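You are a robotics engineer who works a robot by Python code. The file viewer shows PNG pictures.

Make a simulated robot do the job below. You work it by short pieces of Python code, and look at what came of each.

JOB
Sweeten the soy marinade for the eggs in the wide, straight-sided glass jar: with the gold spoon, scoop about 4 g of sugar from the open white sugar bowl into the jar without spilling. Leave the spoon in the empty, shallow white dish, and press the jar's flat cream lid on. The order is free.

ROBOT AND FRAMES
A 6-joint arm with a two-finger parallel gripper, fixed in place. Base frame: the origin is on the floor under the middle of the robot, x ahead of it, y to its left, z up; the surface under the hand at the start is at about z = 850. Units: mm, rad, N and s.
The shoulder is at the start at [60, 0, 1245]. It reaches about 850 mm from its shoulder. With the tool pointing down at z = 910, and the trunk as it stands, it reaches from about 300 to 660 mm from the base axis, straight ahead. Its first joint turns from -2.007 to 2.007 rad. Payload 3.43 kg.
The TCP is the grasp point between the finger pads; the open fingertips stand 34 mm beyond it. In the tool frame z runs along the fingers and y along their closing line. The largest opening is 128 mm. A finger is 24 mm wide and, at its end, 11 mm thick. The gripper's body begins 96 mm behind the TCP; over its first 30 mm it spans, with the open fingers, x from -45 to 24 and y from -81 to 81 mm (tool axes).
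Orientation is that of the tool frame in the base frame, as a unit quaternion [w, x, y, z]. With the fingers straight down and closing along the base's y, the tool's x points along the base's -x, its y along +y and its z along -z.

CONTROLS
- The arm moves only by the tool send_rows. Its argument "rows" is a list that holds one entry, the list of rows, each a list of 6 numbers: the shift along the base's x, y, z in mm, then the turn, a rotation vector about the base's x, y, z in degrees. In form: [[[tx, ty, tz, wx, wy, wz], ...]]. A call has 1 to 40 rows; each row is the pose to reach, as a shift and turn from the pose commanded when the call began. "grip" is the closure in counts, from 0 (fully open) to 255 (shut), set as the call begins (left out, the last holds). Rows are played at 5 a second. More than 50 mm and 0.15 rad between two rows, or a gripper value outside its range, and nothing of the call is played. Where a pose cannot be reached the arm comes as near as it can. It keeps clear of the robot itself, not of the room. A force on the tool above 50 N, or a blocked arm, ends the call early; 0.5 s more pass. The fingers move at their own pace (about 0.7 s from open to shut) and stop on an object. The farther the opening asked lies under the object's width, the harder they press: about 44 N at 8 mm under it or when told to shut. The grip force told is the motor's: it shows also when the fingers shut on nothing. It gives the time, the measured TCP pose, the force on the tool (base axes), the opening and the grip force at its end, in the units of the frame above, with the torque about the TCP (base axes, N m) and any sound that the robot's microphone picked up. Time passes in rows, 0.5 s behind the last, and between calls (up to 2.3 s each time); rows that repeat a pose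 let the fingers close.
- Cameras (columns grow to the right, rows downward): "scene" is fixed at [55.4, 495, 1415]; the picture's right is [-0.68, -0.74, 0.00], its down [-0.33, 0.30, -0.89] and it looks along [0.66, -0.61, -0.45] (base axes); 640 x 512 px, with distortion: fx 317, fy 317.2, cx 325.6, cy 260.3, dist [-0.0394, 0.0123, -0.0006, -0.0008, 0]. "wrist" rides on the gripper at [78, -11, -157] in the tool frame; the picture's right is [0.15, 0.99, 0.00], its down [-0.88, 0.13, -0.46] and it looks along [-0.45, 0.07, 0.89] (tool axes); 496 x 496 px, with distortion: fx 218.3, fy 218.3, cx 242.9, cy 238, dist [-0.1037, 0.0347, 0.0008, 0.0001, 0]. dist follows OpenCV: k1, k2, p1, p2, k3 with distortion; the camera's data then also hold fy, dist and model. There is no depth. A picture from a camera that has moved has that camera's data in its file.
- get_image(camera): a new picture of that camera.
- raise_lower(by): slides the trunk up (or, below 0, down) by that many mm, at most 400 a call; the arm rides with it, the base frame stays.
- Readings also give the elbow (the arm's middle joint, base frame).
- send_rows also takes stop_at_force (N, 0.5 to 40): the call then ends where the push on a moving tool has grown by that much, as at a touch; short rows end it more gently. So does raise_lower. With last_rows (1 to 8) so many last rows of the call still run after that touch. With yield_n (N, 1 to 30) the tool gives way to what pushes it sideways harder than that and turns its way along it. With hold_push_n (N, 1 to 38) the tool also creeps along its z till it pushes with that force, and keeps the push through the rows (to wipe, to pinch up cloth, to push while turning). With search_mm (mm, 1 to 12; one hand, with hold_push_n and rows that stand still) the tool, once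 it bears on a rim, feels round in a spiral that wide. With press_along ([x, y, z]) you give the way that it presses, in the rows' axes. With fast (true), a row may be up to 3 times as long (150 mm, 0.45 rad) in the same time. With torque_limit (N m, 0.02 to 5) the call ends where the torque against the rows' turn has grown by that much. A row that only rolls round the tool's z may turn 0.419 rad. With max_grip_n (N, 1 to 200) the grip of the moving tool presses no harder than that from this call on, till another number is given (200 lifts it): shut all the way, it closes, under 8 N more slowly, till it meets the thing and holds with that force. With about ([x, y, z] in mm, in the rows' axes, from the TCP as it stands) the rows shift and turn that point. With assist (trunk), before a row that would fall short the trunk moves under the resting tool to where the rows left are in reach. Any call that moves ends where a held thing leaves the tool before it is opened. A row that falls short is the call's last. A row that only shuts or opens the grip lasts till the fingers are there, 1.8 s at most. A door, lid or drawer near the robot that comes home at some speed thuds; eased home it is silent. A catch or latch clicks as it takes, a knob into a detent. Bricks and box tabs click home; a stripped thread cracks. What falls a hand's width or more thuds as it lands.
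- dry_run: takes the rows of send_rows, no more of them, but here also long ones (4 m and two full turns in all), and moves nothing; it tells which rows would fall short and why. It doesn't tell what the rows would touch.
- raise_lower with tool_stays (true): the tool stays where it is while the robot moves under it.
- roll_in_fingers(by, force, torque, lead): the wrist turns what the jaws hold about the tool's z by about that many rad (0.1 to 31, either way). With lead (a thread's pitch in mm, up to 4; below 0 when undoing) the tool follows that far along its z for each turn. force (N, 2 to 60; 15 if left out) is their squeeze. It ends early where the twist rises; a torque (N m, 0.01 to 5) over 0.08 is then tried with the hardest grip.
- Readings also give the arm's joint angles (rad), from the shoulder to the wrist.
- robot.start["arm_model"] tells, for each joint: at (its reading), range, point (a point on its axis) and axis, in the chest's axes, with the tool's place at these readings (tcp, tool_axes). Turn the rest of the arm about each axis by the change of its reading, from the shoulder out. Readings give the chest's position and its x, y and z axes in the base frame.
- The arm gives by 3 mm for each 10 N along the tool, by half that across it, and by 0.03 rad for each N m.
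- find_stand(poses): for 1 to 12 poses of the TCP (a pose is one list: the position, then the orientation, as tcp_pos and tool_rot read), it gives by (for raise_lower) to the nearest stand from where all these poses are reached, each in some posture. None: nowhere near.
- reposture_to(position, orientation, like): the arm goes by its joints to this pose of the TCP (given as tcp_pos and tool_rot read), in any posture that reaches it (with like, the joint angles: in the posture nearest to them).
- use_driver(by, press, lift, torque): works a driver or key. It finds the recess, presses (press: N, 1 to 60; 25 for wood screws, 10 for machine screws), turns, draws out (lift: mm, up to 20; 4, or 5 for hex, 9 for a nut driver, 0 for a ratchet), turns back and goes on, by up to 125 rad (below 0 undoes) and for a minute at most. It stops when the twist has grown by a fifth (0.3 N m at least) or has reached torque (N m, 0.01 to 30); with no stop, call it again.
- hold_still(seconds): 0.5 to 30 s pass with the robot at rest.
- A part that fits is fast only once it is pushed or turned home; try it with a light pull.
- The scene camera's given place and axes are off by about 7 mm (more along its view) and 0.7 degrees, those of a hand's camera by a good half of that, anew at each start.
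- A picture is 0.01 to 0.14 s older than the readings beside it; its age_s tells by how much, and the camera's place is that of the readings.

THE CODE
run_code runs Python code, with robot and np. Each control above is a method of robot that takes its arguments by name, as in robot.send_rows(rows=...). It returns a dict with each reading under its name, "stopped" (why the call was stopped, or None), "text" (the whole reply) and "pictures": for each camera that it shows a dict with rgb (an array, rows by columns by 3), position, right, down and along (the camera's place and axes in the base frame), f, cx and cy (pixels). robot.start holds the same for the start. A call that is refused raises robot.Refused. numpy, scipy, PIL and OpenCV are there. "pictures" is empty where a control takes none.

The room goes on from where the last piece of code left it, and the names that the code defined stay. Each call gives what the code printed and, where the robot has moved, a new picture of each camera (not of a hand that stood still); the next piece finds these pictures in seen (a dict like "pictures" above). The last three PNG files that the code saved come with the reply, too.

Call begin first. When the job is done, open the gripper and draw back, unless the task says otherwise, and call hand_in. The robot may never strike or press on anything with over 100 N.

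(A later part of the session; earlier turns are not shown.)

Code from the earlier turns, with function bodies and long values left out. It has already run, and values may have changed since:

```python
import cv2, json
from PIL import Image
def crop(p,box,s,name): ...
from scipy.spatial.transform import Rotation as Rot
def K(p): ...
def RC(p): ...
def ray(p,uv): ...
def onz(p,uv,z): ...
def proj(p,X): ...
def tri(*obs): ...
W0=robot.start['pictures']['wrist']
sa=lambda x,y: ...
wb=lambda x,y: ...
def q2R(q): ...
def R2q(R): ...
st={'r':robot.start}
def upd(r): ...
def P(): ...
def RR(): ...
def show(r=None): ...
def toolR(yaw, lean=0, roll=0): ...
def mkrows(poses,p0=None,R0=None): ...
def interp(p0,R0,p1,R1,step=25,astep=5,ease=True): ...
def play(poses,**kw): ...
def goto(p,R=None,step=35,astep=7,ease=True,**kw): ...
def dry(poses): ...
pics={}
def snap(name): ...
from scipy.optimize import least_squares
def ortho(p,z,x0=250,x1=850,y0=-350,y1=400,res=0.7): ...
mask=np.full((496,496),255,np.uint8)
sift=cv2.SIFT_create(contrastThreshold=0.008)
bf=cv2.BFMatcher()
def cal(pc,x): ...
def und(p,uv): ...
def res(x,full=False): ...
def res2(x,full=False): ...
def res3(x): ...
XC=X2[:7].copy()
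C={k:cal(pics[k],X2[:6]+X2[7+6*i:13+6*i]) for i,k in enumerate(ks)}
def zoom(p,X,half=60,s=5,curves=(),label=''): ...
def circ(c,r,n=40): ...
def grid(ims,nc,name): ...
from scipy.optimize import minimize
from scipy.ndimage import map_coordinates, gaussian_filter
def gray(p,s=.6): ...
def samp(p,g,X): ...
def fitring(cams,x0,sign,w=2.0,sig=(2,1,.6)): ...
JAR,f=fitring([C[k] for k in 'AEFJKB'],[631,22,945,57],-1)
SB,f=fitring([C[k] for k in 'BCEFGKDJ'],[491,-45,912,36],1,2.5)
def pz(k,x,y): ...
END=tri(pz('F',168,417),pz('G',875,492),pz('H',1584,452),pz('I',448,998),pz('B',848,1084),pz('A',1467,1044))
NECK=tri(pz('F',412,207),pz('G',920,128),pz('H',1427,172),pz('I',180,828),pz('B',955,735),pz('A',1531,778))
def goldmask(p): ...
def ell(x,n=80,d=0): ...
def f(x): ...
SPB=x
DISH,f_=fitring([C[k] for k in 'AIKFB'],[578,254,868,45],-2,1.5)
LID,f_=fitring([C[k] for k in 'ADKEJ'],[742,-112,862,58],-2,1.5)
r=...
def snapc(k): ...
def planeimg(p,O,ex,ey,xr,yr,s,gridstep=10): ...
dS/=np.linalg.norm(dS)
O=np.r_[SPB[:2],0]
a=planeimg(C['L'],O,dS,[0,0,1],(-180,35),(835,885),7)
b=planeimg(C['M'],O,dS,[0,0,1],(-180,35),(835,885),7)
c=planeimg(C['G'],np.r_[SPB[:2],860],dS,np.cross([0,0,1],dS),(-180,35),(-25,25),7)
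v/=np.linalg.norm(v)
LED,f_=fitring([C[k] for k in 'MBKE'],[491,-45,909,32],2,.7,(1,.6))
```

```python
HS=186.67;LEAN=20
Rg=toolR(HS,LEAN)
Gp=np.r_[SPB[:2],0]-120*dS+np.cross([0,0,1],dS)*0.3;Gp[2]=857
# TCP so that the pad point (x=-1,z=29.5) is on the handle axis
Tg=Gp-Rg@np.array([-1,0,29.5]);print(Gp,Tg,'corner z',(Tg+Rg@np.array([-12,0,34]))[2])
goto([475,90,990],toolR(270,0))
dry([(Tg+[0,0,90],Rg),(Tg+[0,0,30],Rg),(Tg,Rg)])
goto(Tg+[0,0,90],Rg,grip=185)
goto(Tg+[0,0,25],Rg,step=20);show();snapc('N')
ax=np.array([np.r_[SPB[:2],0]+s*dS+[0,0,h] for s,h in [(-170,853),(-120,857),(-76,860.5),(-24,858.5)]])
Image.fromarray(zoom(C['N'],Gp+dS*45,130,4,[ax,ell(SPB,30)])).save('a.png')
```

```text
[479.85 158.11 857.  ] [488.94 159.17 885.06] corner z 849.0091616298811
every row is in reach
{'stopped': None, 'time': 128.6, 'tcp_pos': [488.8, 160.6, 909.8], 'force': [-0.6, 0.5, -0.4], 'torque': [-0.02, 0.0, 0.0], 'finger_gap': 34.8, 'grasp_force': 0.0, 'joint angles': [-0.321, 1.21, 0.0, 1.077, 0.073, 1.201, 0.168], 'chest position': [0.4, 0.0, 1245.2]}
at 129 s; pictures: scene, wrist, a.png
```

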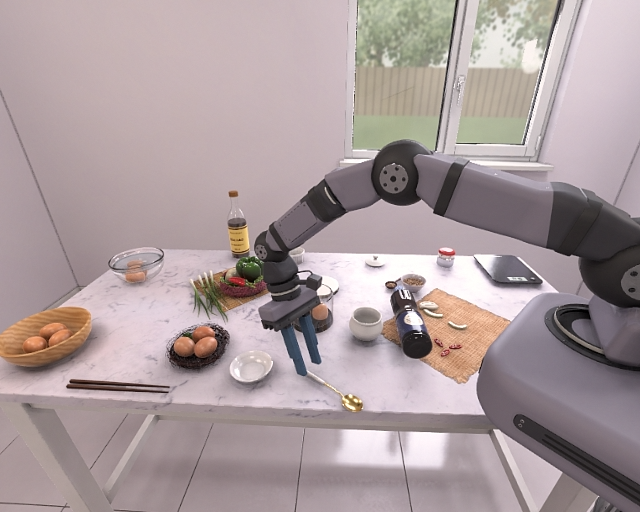

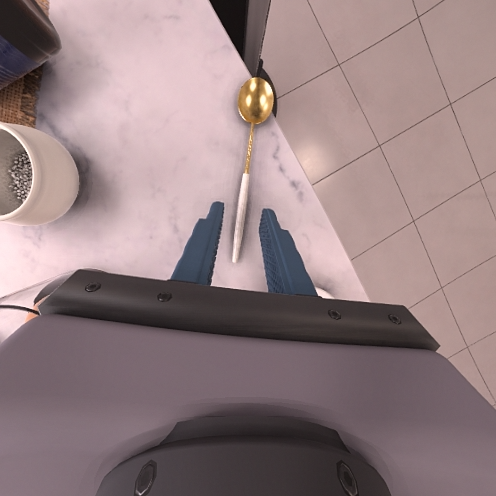

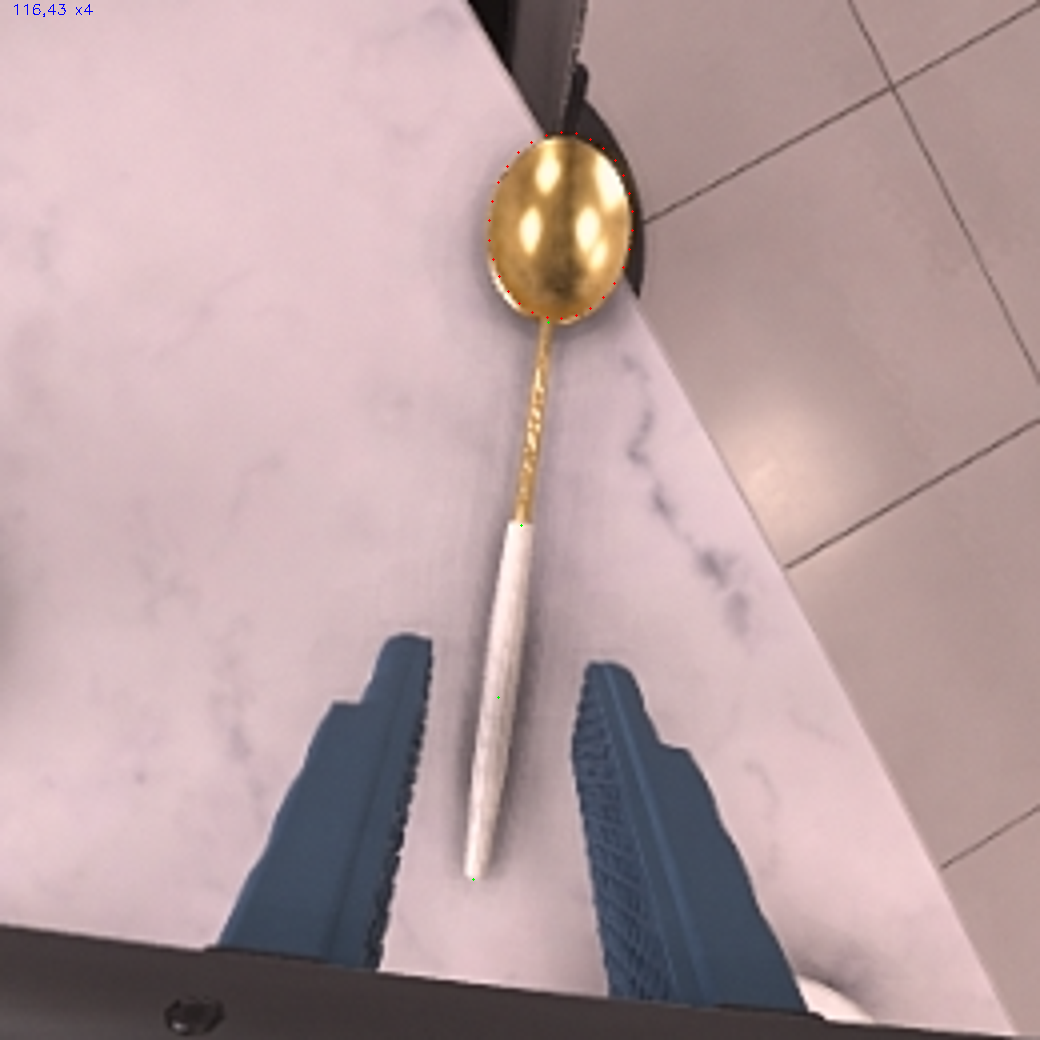

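```python
st['cmd']=(Tg+[0,0,25]+.4*(P()-Tg-[0,0,25]),Rg);st['log']=[]
def CP(): return st['cmd'][0].copy()
def CR(): return st['cmd'][1].copy()
def play(poses,gain=.2,**kw):
    r=None
    for i in range(0,len(poses),40):
        ch=poses[i:i+40]
        r=upd(robot.send_rows(rows=[mkrows(ch,CP(),CR())],**kw))
        dp=P()-ch[-1][0];dr=Rot.from_matrix(RR()@ch[-1][1].T).as_rotvec()
        if r['stopped'] or np.linalg.norm(dp)>5:
            print('STOP/short',r['text'][:900]);st['cmd']=(P(),RR());break
        st['log'].append(np.r_[dp,np.degrees(dr)])
        st['cmd']=(np.array(ch[-1][0],float)+gain*dp,Rot.from_rotvec(gain*dr).as_matrix()@ch[-1][1])
    return r
def goto(p,R=None,step=35,astep=7,ease=True,**kw):
    R=CR() if R is None else R
    return play(interp(CP(),CR(),p,R,step,astep,ease),**kw)
goto(Tg+[0,0,7],Rg,step=8);show()
for dz in (4,2.5,1.5,.5,-.5,-1.5,-2.5):
    r=play([(Tg+[0,0,dz],Rg)]*5,gain=0);print(dz,P()-Tg,r.get('mean force'),r['torque'])
    if r.get('mean force',r['force'])[2]>2: break
```

```text
{'stopped': None, 'time': 130.2, 'tcp_pos': [488.6, 158.2, 890.5], 'force': [0.3, 0.0, 0.8], 'torque': [0.0, -0.01, 0.01], 'finger_gap': 34.8, 'grasp_force': 0.0, 'joint angles': [-0.318, 1.255, 0.0, 1.049, 0.072, 1.182, 0.164], 'chest position': [0.5, 0.0, 1245.2]}
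4 [-0.14 -0.87  3.54] [-0.14, -0.21, -0.12] [0.02, -0.02, 0.04]
2.5 [ 0.46 -0.47  2.04] [0.41, -0.15, 0.04] [0.0, 0.0, 0.01]
1.5 [-0.84 -0.47 -0.16] [0.15, -0.06, -0.27] [0.01, -0.02, -0.01]
0.5 [-0.84 -0.47 -0.16] [-0.43, -0.31, 2.37] [0.04, 0.03, 0.0]
at 135 s; pictures: scene, wrist
```

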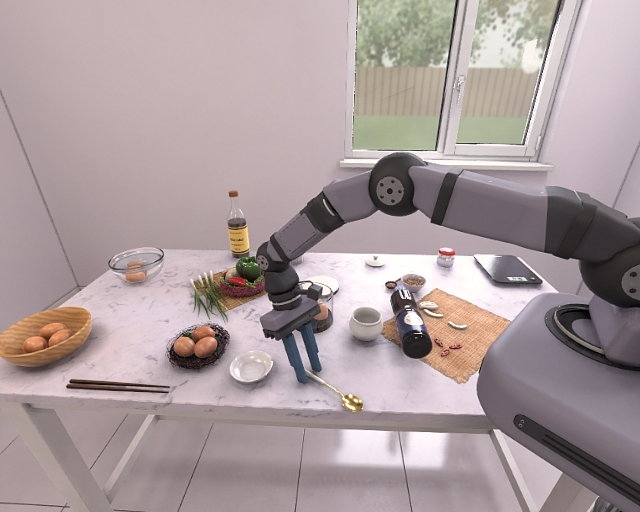

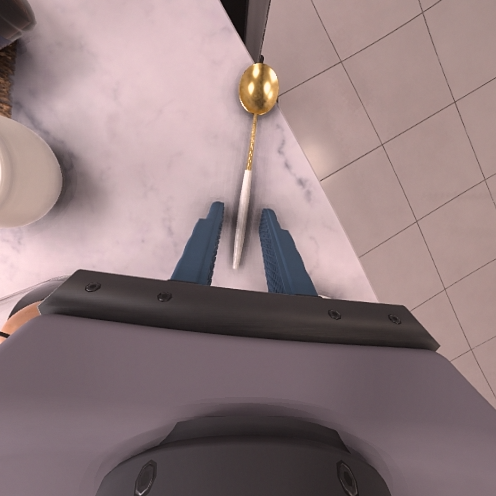

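```python
Tg2=Tg+[0,0.3,2.1]
play([(Tg2,Rg)]*3,gain=0);snapc('O')
play([(Tg2,Rg)]*3,gain=0,grip=220)
play([(Tg2,Rg)]*10,gain=0,grip=255,max_grip_n=7);show();snapc('P')
play([(Tg2,Rg)]*6,gain=0,grip=255,max_grip_n=200);show();snapc('Q')
goto(Tg2+[0,0,40],Rg,step=8);show();snapc('R')
Image.fromarray(np.hstack([cv2.resize(C[k]['rgb'][50:290,190:310],None,fx=3.5,fy=3.5,interpolation=cv2.INTER_CUBIC) for k in 'OPQR'])).save('a.png')
```

```text
{'stopped': None, 'time': 139.6, 'tcp_pos': [488.8, 160.2, 885.8], 'force': [-0.3, 0.7, -0.3], 'torque': [0.0, -0.01, 0.0], 'finger_gap': 6.9, 'grasp_force': 5.0, 'joint angles': [-0.319, 1.265, 0.0, 1.042, 0.073, 1.178, 0.164], 'chest position': [0.5, 0.0, 1245.2]}
{'stopped': None, 'time': 141.4, 'tcp_pos': [488.8, 160.2, 885.8], 'force': [0.5, 0.9, -0.7], 'torque': [-0.04, 0.02, -0.01], 'finger_gap': 6.9, 'grasp_force': 5.1, 'joint angles': [-0.319, 1.265, 0.0, 1.042, 0.073, 1.178, 0.164], 'chest position': [0.5, 0.0, 1245.2]}
{'stopped': None, 'time': 143.9, 'tcp_pos': [488.1, 158.7, 926.2], 'force': [-0.2, 0.5, -0.7], 'torque': [-0.02, -0.01, 0.01], 'finger_gap': 6.9, 'grasp_force': 5.5, 'joint angles': [-0.319, 1.162, 0.0, 1.107, 0.072, 1.216, 0.168], 'chest position': [0.5, 0.0, 1245.2]}
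at 144 s; pictures: scene, wrist, a.png
```

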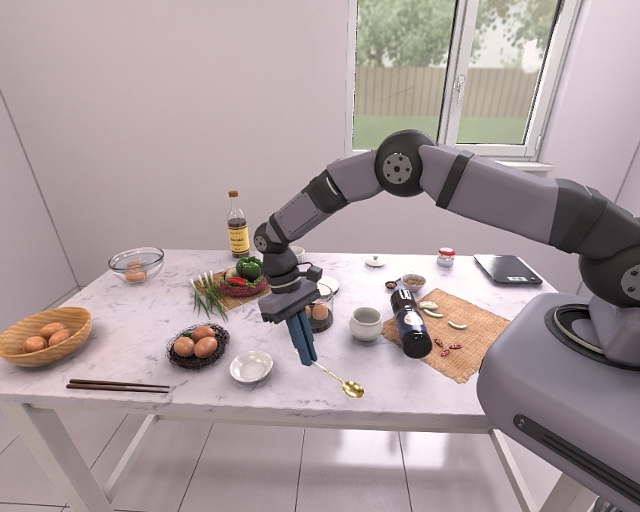

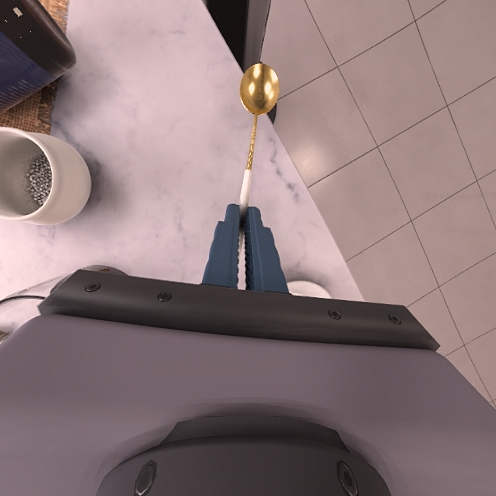

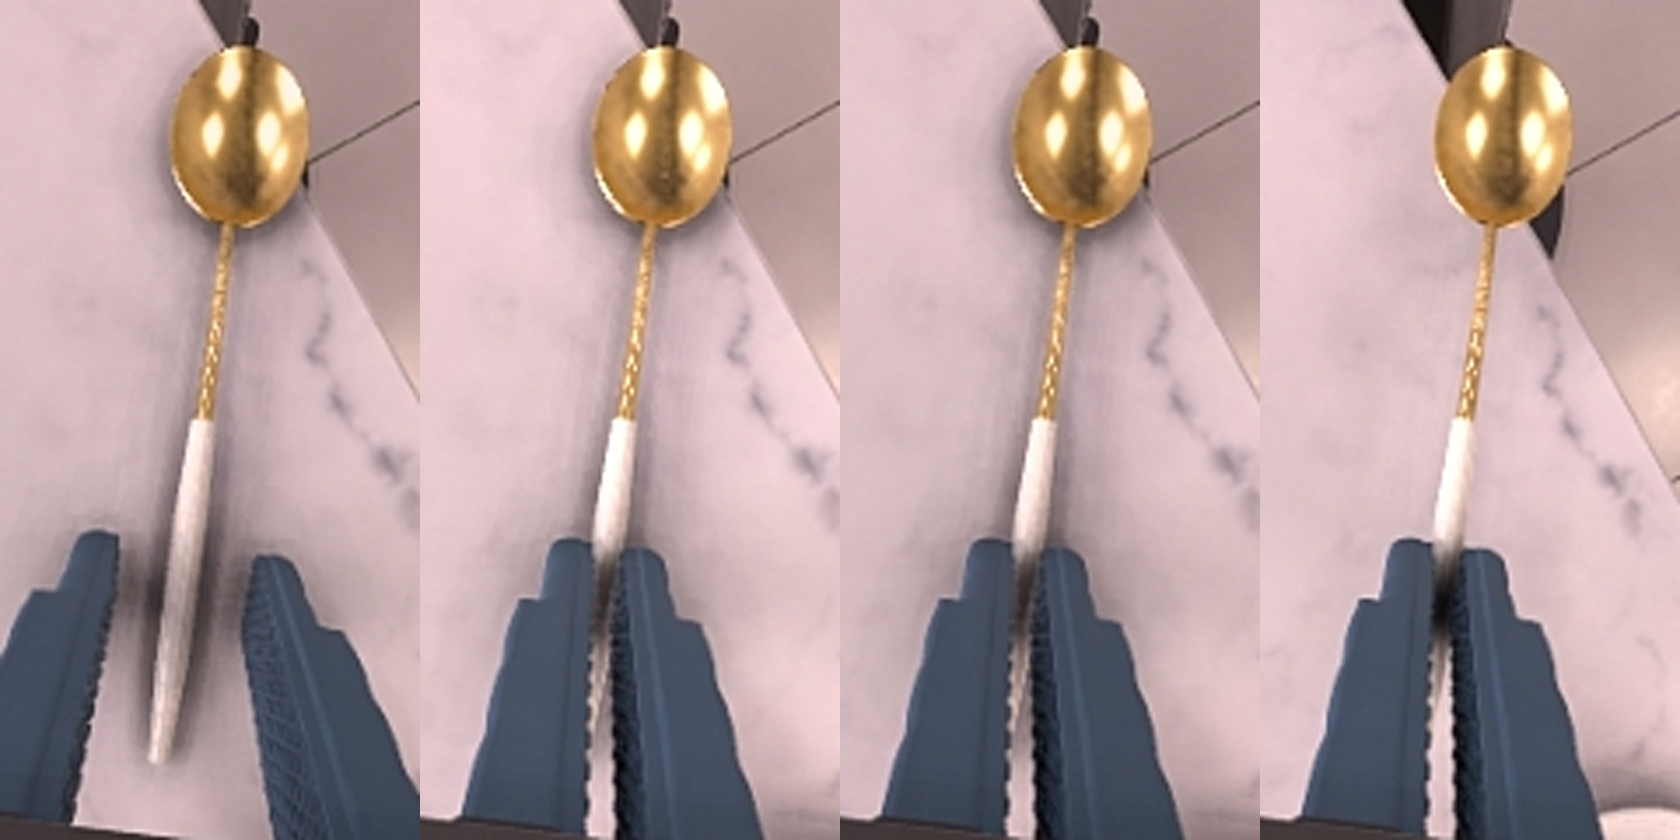

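```python
goto(Tg2,Rg,step=8);show()
play([(Tg2,Rg)]*8,gain=0,grip=255,max_grip_n=45);show()
if st['r']['grasp_force']<20:
    play([(Tg2,Rg)]*4,gain=0,grip=228,max_grip_n=200);show()
    play([(Tg2,Rg)]*8,gain=0,grip=255);show()
snapc('Q')
goto(Tg2+[0,0,40],Rg,step=8);show();snapc('R')
Image.fromarray(np.hstack([cv2.resize(C[k]['rgb'][50:290,190:310],None,fx=3.5,fy=3.5,interpolation=cv2.INTER_CUBIC) for k in 'OPQR'])).save('a.png')
```

```text
{'stopped': None, 'time': 146.3, 'tcp_pos': [489.0, 160.4, 886.6], 'force': [-0.9, 0.3, 0.7], 'torque': [-0.01, 0.01, 0.05], 'finger_gap': 6.9, 'grasp_force': 5.1, 'joint angles': [-0.321, 1.267, 0.0, 1.038, 0.073, 1.18, 0.166], 'chest position': [0.4, -0.1, 1245.2]}
{'stopped': None, 'time': 148.0, 'tcp_pos': [488.9, 160.6, 886.6], 'force': [-0.2, 0.2, 0.9], 'torque': [0.03, -0.03, 0.0], 'finger_gap': 6.9, 'grasp_force': 4.8, 'joint angles': [-0.321, 1.267, 0.0, 1.04, 0.073, 1.178, 0.166], 'chest position': [0.5, 0.0, 1245.2]}
{'stopped': None, 'time': 149.2, 'tcp_pos': [488.1, 159.7, 887.3], 'force': [-0.6, -0.1, 0.0], 'torque': [-0.02, -0.01, -0.02], 'finger_gap': 13.6, 'grasp_force': 0.1, 'joint angles': [-0.319, 1.264, 0.0, 1.047, 0.073, 1.175, 0.164], 'chest position': [0.5, 0.0, 1245.2]}
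{'stopped': None, 'time': 151.2, 'tcp_pos': [488.1, 159.7, 887.3], 'force': [-0.2, -0.6, 0.1], 'torque': [0.01, 0.03, -0.05], 'finger_gap': 5.5, 'grasp_force': 43.8, 'joint angles': [-0.319, 1.264, 0.0, 1.047, 0.073, 1.175, 0.164], 'chest position': [0.5, 0.0, 1245.2]}
{'stopped': None, 'time': 153.6, 'tcp_pos': [488.4, 160.1, 926.8], 'force': [-0.5, 0.2, 0.6], 'torque': [-0.03, 0.0, 0.01], 'finger_gap': 0.0, 'grasp_force': 34.3, 'joint angles': [-0.319, 1.164, 0.0, 1.103, 0.072, 1.216, 0.168], 'chest position': [0.5, 0.0, 1245.2]}
at 154 s; pictures: scene, wrist, a.png
```

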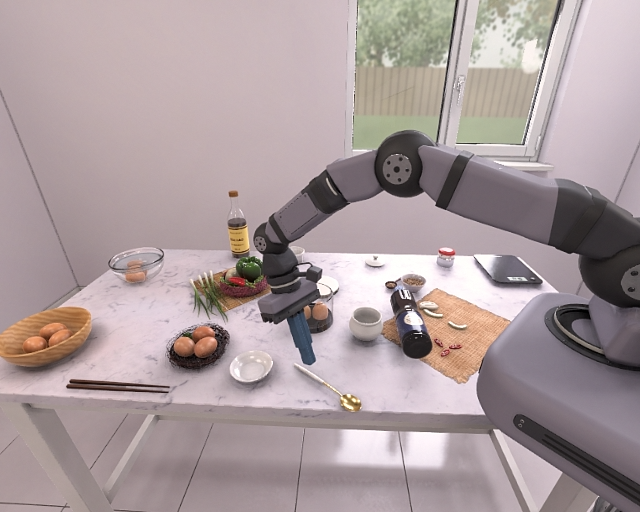

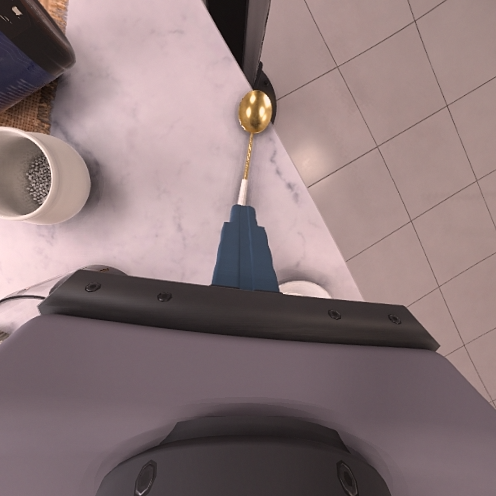

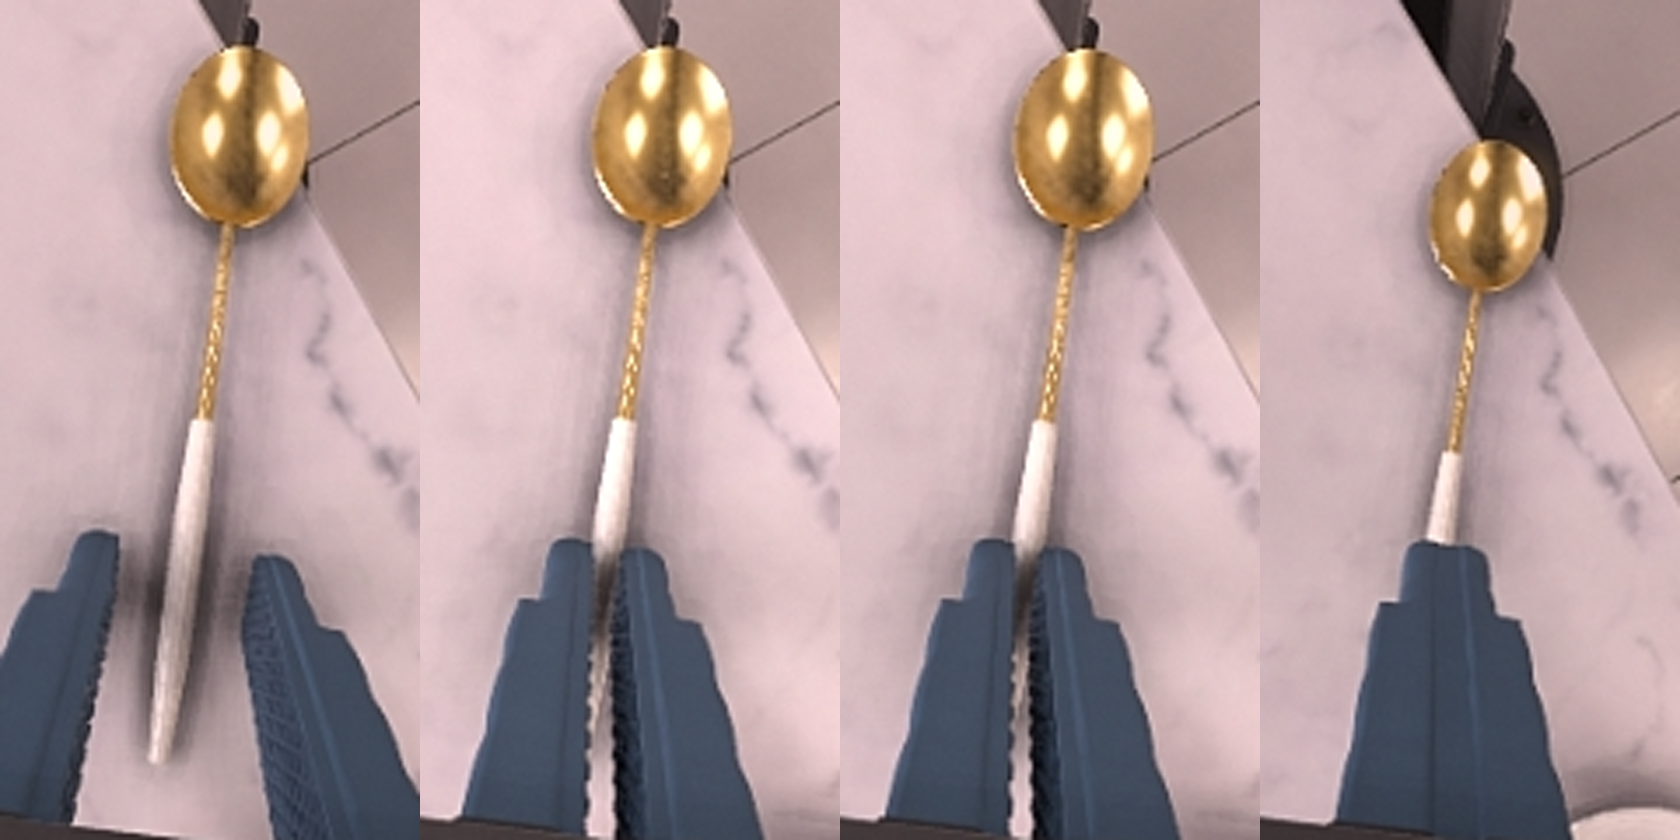

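```python
play([(CP(),CR())]*3,grip=185)
LEAN=8;Rg=toolR(HS,LEAN)
goto([478,158,915],Rg);snapc('S')
def feats(k):
    o,u,v=ortho(C[k],850)
    m=mask.copy()
    if k in 'NOPQRS': cv2.fillPoly(m,[np.array([(160,290),(200,190),(285,195),(335,300)])],0)
    m=cv2.erode(cv2.remap(m,u,v,cv2.INTER_NEAREST),np.ones((15,15),np.uint8))
    kp,de=sift.detectAndCompute(cv2.cvtColor(o,cv2.COLOR_RGB2GRAY),m)
    xy=np.array([q.pt for q in kp]);W=np.stack([250+xy[:,1]*.7,-350+xy[:,0]*.7,np.full(len(xy),850)],1)
    px=o[xy[:,1].astype(int),xy[:,0].astype(int)].astype(float)
    ok=(W[:,1]<W[:,0]-190)&(px[:,2]>px[:,1]-6)&(px.mean(1)>110)
    return W[ok],proj(C[k],W[ok]),de[ok]
ks=list('ABCDEFGHIJKLMNOS')
F={k:feats(k) for k in ks};M=[]
for i,a in enumerate(ks):
    for b in ks[i+1:]:
        for m1,m2 in bf.knnMatch(F[a][2],F[b][2],k=2):
            if m1.distance<.75*m2.distance and np.linalg.norm(F[a][0][m1.queryIdx]-F[b][0][m1.trainIdx])<5:
                M.append((a,b,F[a][1][m1.queryIdx],F[b][1][m1.trainIdx]))
na=und(W0,[m[2] for m in M]);nb=und(W0,[m[3] for m in M])
ia=np.array([ks.index(m[0]) for m in M]);ib=np.array([ks.index(m[1]) for m in M]);print(len(M),np.bincount(np.r_[ia,ib]))
def res3(x):
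    r=res2(x);r=np.sign(r)*np.sqrt(np.log1p((r/.4)**2))*.6
    d=x[7:].reshape(-1,6)
    return np.r_[r,x[:3]/4,x[3:6]/.008,(d[:,:3]/.5).ravel(),(d[:,3:]/.0015).ravel(),(x[6]-849.7)/.3]
s=least_squares(res3,np.r_[XC,np.zeros(6*len(ks))],x_scale=np.r_[1,1,1,.003,.003,.003,1,np.tile([1,1,1,.003,.003,.003],len(ks))],max_nfev=30)
X2=s.x;print(X2[:3],np.degrees(X2[3:6]),X2[6]);d=X2[7:].reshape(-1,6);print(np.c_[d[:,:3],np.degrees(d[:,3:])])
XC=X2[:7].copy()
for k in pics: C[k]=cal(pics[k],XC)
for i,k in enumerate(ks): C[k]=cal(pics[k],X2[:6]+X2[7+6*i:13+6*i])
JAR,f=fitring([C[k] for k in 'AEFJKBM'],JAR,-1);print('jar',JAR)
SB,f=fitring([C[k] for k in 'BCEFGKDJM'],SB,1,2.5);print('sb',SB)
DISH,f_=fitring([C[k] for k in 'AIKFB'],DISH,-2,1.5);print('dish',DISH)
LID,f_=fitring([C[k] for k in 'ADKEJ'],LID,-2,1.5);print('lid',LID)
def fitspoon(cams,x0,free):
    G=[goldmask(p) for p in cams];x=np.array(x0,float)
    def f(y):
        x[free]=y;t=0
        for p,g in zip(cams,G):
            a,ok=samp(p,g,ell(x,d=-1));b,_=samp(p,g,ell(x,d=1));t+=np.sum(np.tanh((a-b)*4)*ok)
        return -t
    y=x[free].copy()
    for i in range(3): y=minimize(f,y,method='Nelder-Mead',options={'initial_simplex':np.vstack([y,y+np.eye(len(y))*1.5]),'maxfev':3000}).x
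    x[free]=y;return x
SPB=fitspoon([C[k] for k in 'FGHIBACLNO'],SPB,list(range(9)));print('spoon0',SPB)
SP1=fitspoon([C['S']],SPB,[0,1]);print(SP1)
Image.fromarray(np.vstack([planeimg(C[k],np.r_[SPB[:2],857],dS,np.cross([0,0,1],dS),(-180,35),(-25,25),7) for k in 'GS'])).save('a.png')
```

```text
5588 [1124 1056  524  776 1018  888  661  550  757  853  892  197  419  527  464  470]
[-2.36  0.46 -2.46] [-0.29  0.03  0.08] 849.7768626866994
[[ 0.16 -0.    0.14 -0.07 -0.02  0.01]
 [ 0.48 -0.09 -0.01 -0.01  0.12  0.05]
 [-0.36 -0.87  1.83  0.06  0.03 -0.04]
 [-0.58  0.1   0.16 -0.06 -0.06 -0.05]
 [-0.17 -0.15 -0.57  0.    0.03 -0.02]
 [ 0.31 -0.14 -1.18  0.06  0.05  0.02]
 [-0.2   0.19 -0.45  0.02  0.02 -0.04]
 [-0.39  0.78 -0.99 -0.04 -0.05  0.08]
 [ 0.1   0.04 -0.22 -0.05  0.   -0.05]
 [ 0.37  0.64  0.67  0.05 -0.02  0.06]
 [ 0.67 -0.2   0.7   0.03 -0.1  -0.01]
 [-0.01 -0.21 -0.19 -0.03 -0.05  0.04]
 [-0.33  1.03  0.1   0.04 -0.06  0.03]
 [ 0.1  -0.07 -0.2   0.01  0.07 -0.04]
 [ 0.09 -0.51 -0.14  0.04  0.03 -0.06]
 [-0.27 -0.52  0.32 -0.05 -0.01  0.  ]]
jar [630.75  24.11 944.25  57.03]
sb [490.92 -45.16 914.71  36.92]
dish [577.08 248.36 874.09  47.84]
lid [ 748.01 -113.16  864.18   61.36]
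spoon0 [360.76 144.22 858.57  23.37  18.1  185.79  -0.61  -0.35   1.32]
[363.26 146.39 858.57  23.37  18.1  185.79  -0.61  -0.35   1.32]
at 157 s; pictures: scene, wrist, a.png
```

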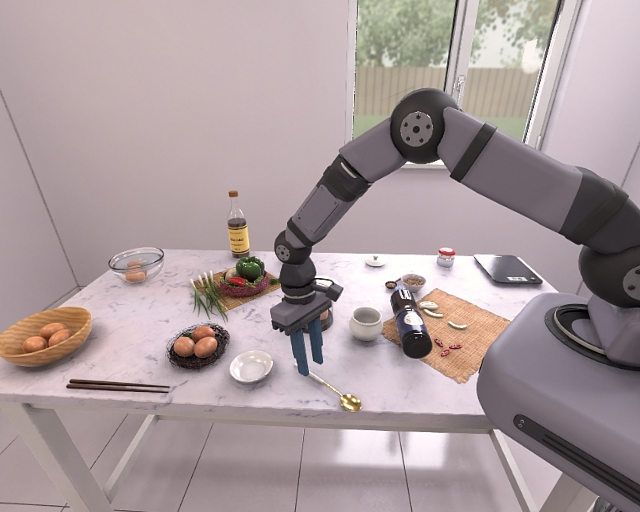

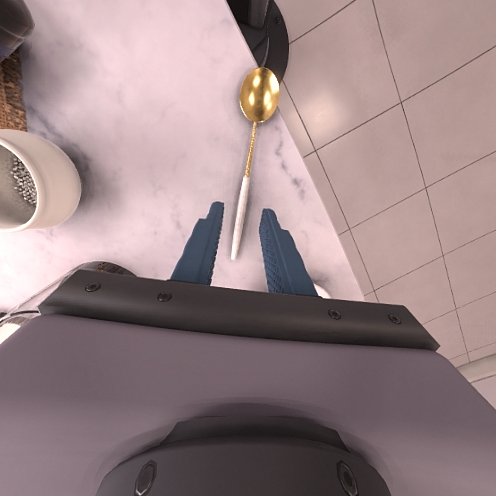

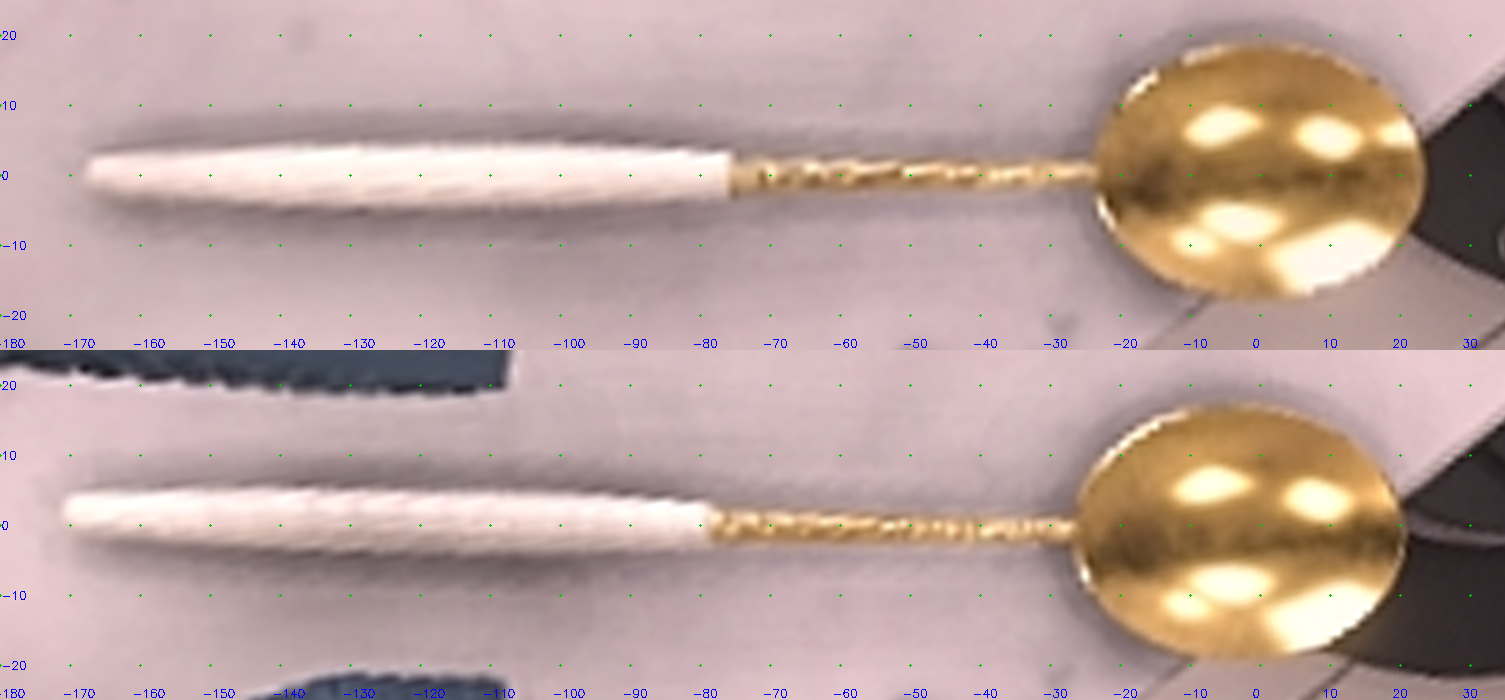

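```python
HS=185.55;dS=np.array([np.cos(np.radians(HS)),np.sin(np.radians(HS)),0]);Rg=toolR(HS,LEAN)
B1=SP1[:3]+np.cross([0,0,1],dS)*0.3
Gp=B1-110*dS;Gp[2]=857.8
Tg=Gp-Rg@np.array([0,0,28.]);Tg[2]+=849.7-(Tg+Rg@np.array([-12,0,34]))[2];print(Tg)
goto(Tg+[0,0,6],Rg,step=8);show()
for dz in (3,2,1.3,.6,0,-.6,-1.2,-1.8):
    r=play([(Tg+[0,0,dz],Rg)]*6,gain=0);print(dz,P()-Tg,r.get('mean force'))
    if r['mean force'][2]>1.0: break
Tg2=Tg+[0,0,dz+r['mean force'][2]*.3+.35]
r=play([(Tg2,Rg)]*6,gain=0);print(r['mean force']);snapc('O2')
play([(Tg2,Rg)]*3,gain=0,grip=215)
r=play([(Tg2,Rg)]*10,gain=0,grip=255,max_grip_n=22);show();print(r['mean force']);snapc('Q')
goto(Tg2+[0,0,8],Rg,step=3);upd(robot.hold_still(seconds=3));show();snapc('R')
Image.fromarray(np.hstack([cv2.resize(C[k]['rgb'][30:290,190:310],None,fx=3.5,fy=3.5,interpolation=cv2.INTER_CUBIC) for k in ['O2','Q','R']])).save('a.png')
```

```text
[476.65 157.11 885.04]
{'stopped': None, 'time': 157.9, 'tcp_pos': [476.1, 158.4, 891.8], 'force': [0.5, 0.2, 0.3], 'torque': [-0.01, 0.0, 0.0], 'finger_gap': 35.1, 'grasp_force': 0.1, 'joint angles': [-0.344, 1.04, 0.0, 1.475, 0.047, 0.763, 0.211], 'chest position': [0.6, -0.1, 1245.2]}
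3 [-1.05 -0.41  2.86] [-0.13, 0.06, -0.02]
2 [ 0.55 -1.21  0.96] [-0.26, -0.02, 0.16]
1.3 [ 0.55 -1.21  0.96] [-0.08, 0.03, 0.25]
0.6 [-0.15  0.49  0.06] [0.02, -0.22, 0.21]
0 [-0.25  0.39 -0.14] [-0.11, -0.15, 1.79]
[-0.04, -0.05, 0.1]
{'stopped': None, 'time': 170.0, 'tcp_pos': [476.8, 156.2, 886.5], 'force': [-0.3, -0.2, 0.6], 'torque': [-0.02, 0.02, 0.02], 'finger_gap': 5.8, 'grasp_force': 23.5, 'joint angles': [-0.342, 1.054, 0.0, 1.47, 0.047, 0.756, 0.209], 'chest position': [0.5, 0.0, 1245.2]}
[-0.05, 0.1, -0.08]
{'stopped': None, 'time': 174.7, 'tcp_pos': [476.6, 157.5, 893.1], 'force': [0.9, -0.2, -0.8], 'torque': [0.01, -0.02, 0.03], 'finger_gap': 5.8, 'grasp_force': 22.6, 'joint angles': [-0.342, 1.033, 0.0, 1.48, 0.045, 0.764, 0.209], 'chest position': [0.5, 0.0, 1245.2]}
at 175 s; pictures: scene, wrist, a.png
```

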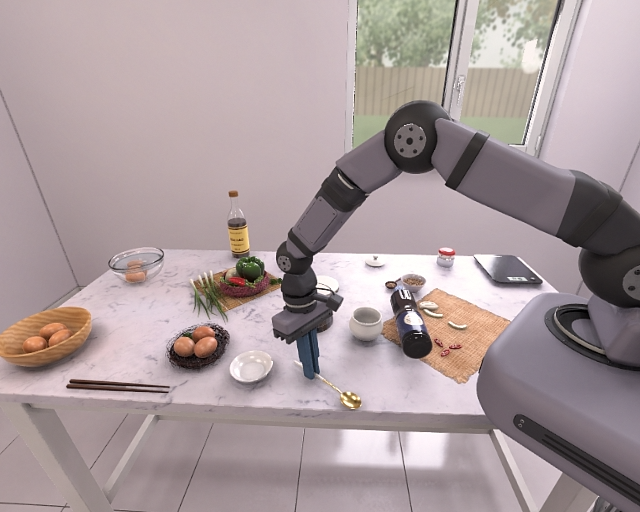

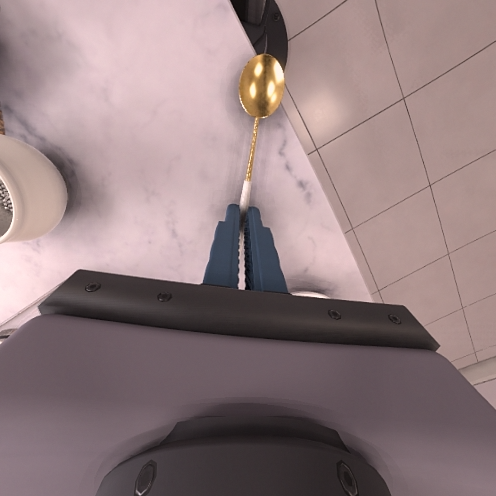

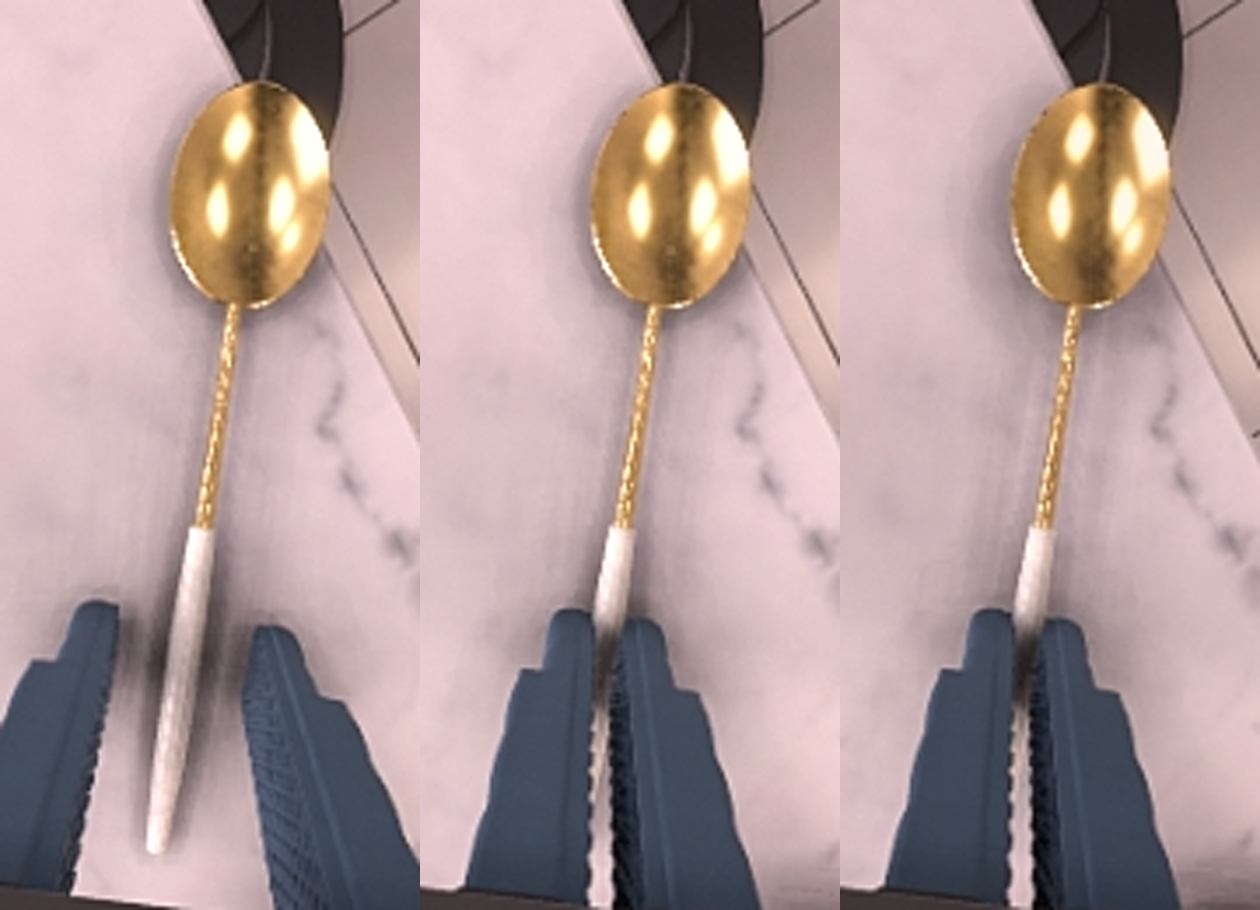

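```python
goto(Tg2+[15,-15,12],Rg,step=8)
upd(robot.hold_still(seconds=20));show();print(st['r']['mean force']);snapc('T')
def sframe(h,pitch,roll=0): return Rot.from_euler('ZYX',[h,pitch,roll],degrees=True).as_matrix()
# camera in tool frame
CT=dict(C['T']);Rt=pics['T']['R'];CT['position']=Rt.T@(C['T']['position']-pics['T']['p'])
for n in ('right','down','along'): CT[n]=Rt.T@C['T'][n]
Rts=Rg.T@sframe(HS,-.4,-.2);pts_=Rg.T@(np.r_[B1[:2],858.5]-(Tg+[0,0,.4]));print('prior',pts_)
def sp_rim(n=80,d=0):
    t=np.linspace(0,2*np.pi,n,endpoint=False);return np.c_[(23.4+d)*np.cos(t),(18.1+d)*np.sin(t),0*t]
def fit_in_tool(rgb,p0):
    c=dict(CT);c['rgb']=rgb;g=goldmask(c)
    def f(p):
        a,_=samp(c,g,p+sp_rim(d=-1)@Rts.T);b,_=samp(c,g,p+sp_rim(d=1)@Rts.T);return -np.sum(np.tanh((a-b)*4))+.3*(p[2]-p0[2])**2
    return minimize(f,p0,method='Nelder-Mead',options={'initial_simplex':np.vstack([p0,p0+np.eye(3)])}).x
for k in ['O2','Q','R','T']: print(k,fit_in_tool(pics[k]['w']['rgb'],pts_))
def cdiff(a,b):
    out=[]
    for box in [(55,115,243,281),(122,178,243,265),(178,202,238,256)]:
        A=pics[a]['w']['rgb'][box[0]:box[1],box[2]:box[3]].astype('f4').mean(2);B=pics[b]['w']['rgb'][box[0]:box[1],box[2]:box[3]].astype('f4').mean(2)
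        out.append(np.round(cv2.phaseCorrelate(A,B,cv2.createHanningWindow(A.shape[::-1],cv2.CV_32F))[0],2))
    return out
print(cdiff('R','T'))
Image.fromarray(np.hstack([cv2.resize(C[k]['rgb'][30:290,190:310],None,fx=3.5,fy=3.5,interpolation=cv2.INTER_CUBIC) for k in ['R','T']])).save('a.png')
```

```text
{'stopped': None, 'time': 196.7, 'tcp_pos': [492.9, 141.1, 897.8], 'force': [0.1, 0.2, -0.4], 'torque': [-0.02, 0.0, 0.0], 'finger_gap': 5.8, 'grasp_force': 23.4, 'joint angles': [-0.302, 1.045, 0.0, 1.431, 0.037, 0.801, 0.178], 'chest position': [0.5, 0.0, 1245.2]}
[0.02, -0.03, -0.33]
prior [109.04   0.    42.53]
O2 [110.29   1.62  41.65]
Q [110.2    1.8   41.89]
R [110.21   1.8   41.95]
T [109.76   1.6   43.21]
[array([-0.14,  0.16]), array([-0.03,  0.16]), array([0.06, 0.05])]
at 197 s; pictures: scene, wrist, a.png
```

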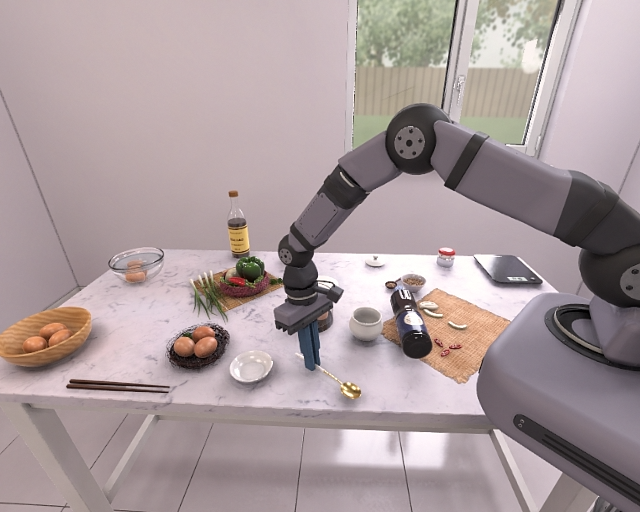

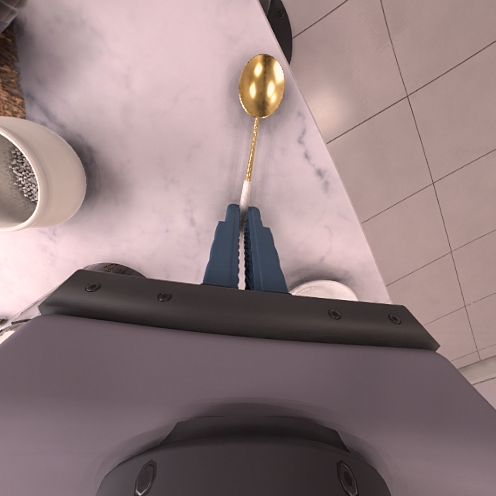

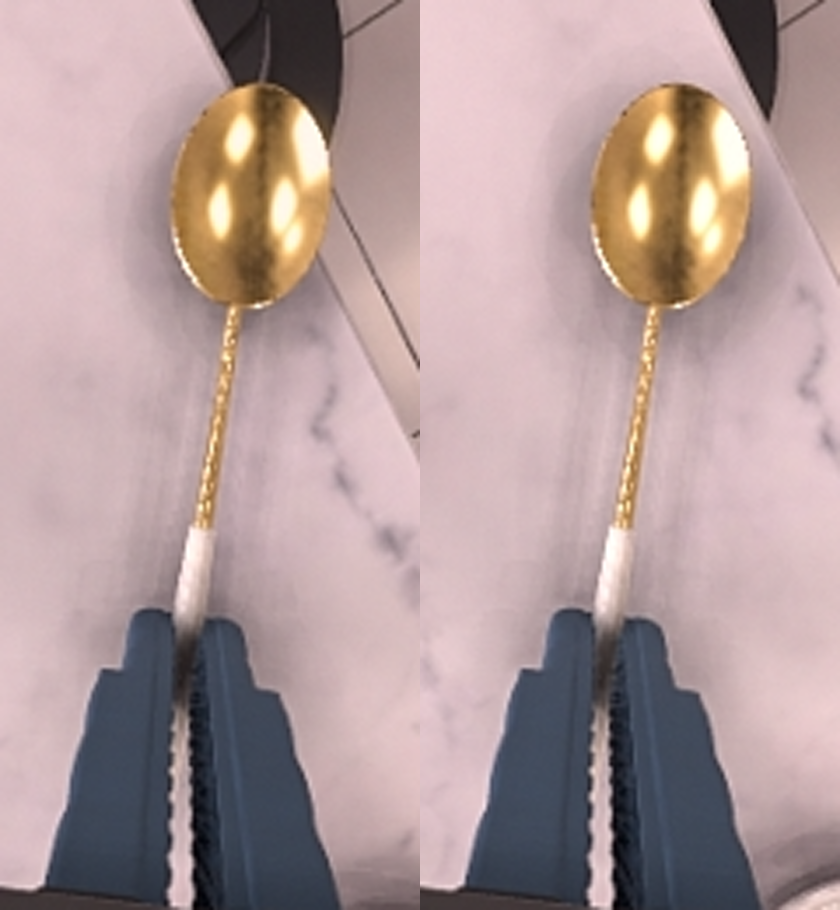

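```python
upd(robot.hold_still(seconds=30));show();print(st['r']['mean force']);snapc('U')
print(cdiff('T','U'))
for k in ['T','U']: print(k,fit_in_tool(pics[k]['w']['rgb'],pts_))
# inner profile of sugar bowl (r,z), guessed from outer silhouette and sugar edge
PROF=np.array([(0,853.5),(19,853.5),(24,855),(28.5,858.5),(32,862.5),(36,868),(39,875),(40.7,883),(39.7,891),(36.7,900),(34,906.5),(34,909),(35,913.5),(36.9,915),(38.8,913.5),(38,908),(45,883)])
g=np.mgrid[-36:36:2.,-36:36:2.].reshape(2,-1).T
def heightmap(cams,zs=np.arange(852,885,1.),cen=None,win=4):
    cen=SB[:2] if cen is None else cen
    gg=np.mgrid[-40:40:.5,-40:40:.5];sh=gg.shape[1:];gg=gg.reshape(2,-1).T
    Gs=[gray(c,.5)-gray(c,3) for c in cams];sc=[]
    for z in zs:
        X=np.c_[gg+cen,np.full(len(gg),z)];V=[];Wt=[]
        for c,G in zip(cams,Gs):
            v,ok=samp(c,G,X);t=(914.5-z)/(c['position'][2]-z);q=X[:,:2]+(c['position'][:2]-X[:,:2])*t
            ok&=np.linalg.norm(q-cen,axis=1)<33;V.append((v*ok).reshape(sh));Wt.append(ok.reshape(sh)*1.)
        num=0;den=1e-3
        for i in range(len(V)):
            for j in range(i+1,len(V)):
                w=Wt[i]*Wt[j];num=num+gaussian_filter(V[i]*V[j],win*2);den=den+np.sqrt(gaussian_filter(V[i]**2*w,win*2)*gaussian_filter(V[j]**2*w,win*2))
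        sc.append(num/den)
    sc=np.array(sc);return zs[sc.argmax(0)],sc.max(0)
H,Sc=heightmap([C[k] for k in 'ABCDEFJKM'],win=2.5)
print((H[10::10,10::10]-850).astype(int))
Image.fromarray(np.hstack([planeimg(C[k],[SB[0],SB[1],863],[1,0,0],[0,1,0],(-40,40),(-40,40),7) for k in 'MKB'])).save('a.png')
```

```text
{'stopped': None, 'time': 227.2, 'tcp_pos': [492.9, 141.1, 897.8], 'force': [-0.6, -0.1, 1.4], 'torque': [-0.02, -0.01, -0.01], 'finger_gap': 5.8, 'grasp_force': 22.8, 'joint angles': [-0.302, 1.045, 0.0, 1.431, 0.037, 0.801, 0.178], 'chest position': [0.5, 0.0, 1245.2]}
[0.02, -0.02, -0.28]
[array([0.08, 0.08]), array([-0.03, -0.12]), array([ 0.02, -0.11])]
T [109.76   1.6   43.21]
U [109.74   1.61  43.22]
[[20  4 29 34 34 34 34 34 34 34 34 34 34 32  2]
 [26 27 34 34 17 16 15 17 16 18 17 15 34 34 33]
 [19 30 34 15 15 15 15 16 16 16 16 14 14 33 34]
 [25 34 15 15 15 15 16 16 15 16 16 14 15 18 34]
 [34 34 15 16 15 17 18 16 15 15 14 14 15 18 34]
 [34 14 15 16 16 16 16 16 16 16 15 15 15 17 18]
 [34 14 15 16 16 15 16 17 17 15 15 15 15 15 15]
 [34 15 15 15 16 16 15 16 15 15 15 14 15 17 16]
 [34 14 15 16 15 15 15 15 15 15 15 16 18 18 16]
 [34 14 15 15 15 15 16 15 15 15 15 16 17 17 34]
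 [34 34 16 16 15 16 15 14 14 14 15 15 16 16 34]
 [34 34 15 16 16 16 15 15 16 16 16 17 18 34 33]
 [21 34 34 16 16 16 16 16 16 16 16 17 17 34 27]
 [14 34 34 34 34 15 16 16 15 16 16 16 34 24 12]
 [ 5 13 34 34 34 34 34 34 14 34 34 34 34 13  2]]
at 228 s; pictures: scene, wrist, a.png
```

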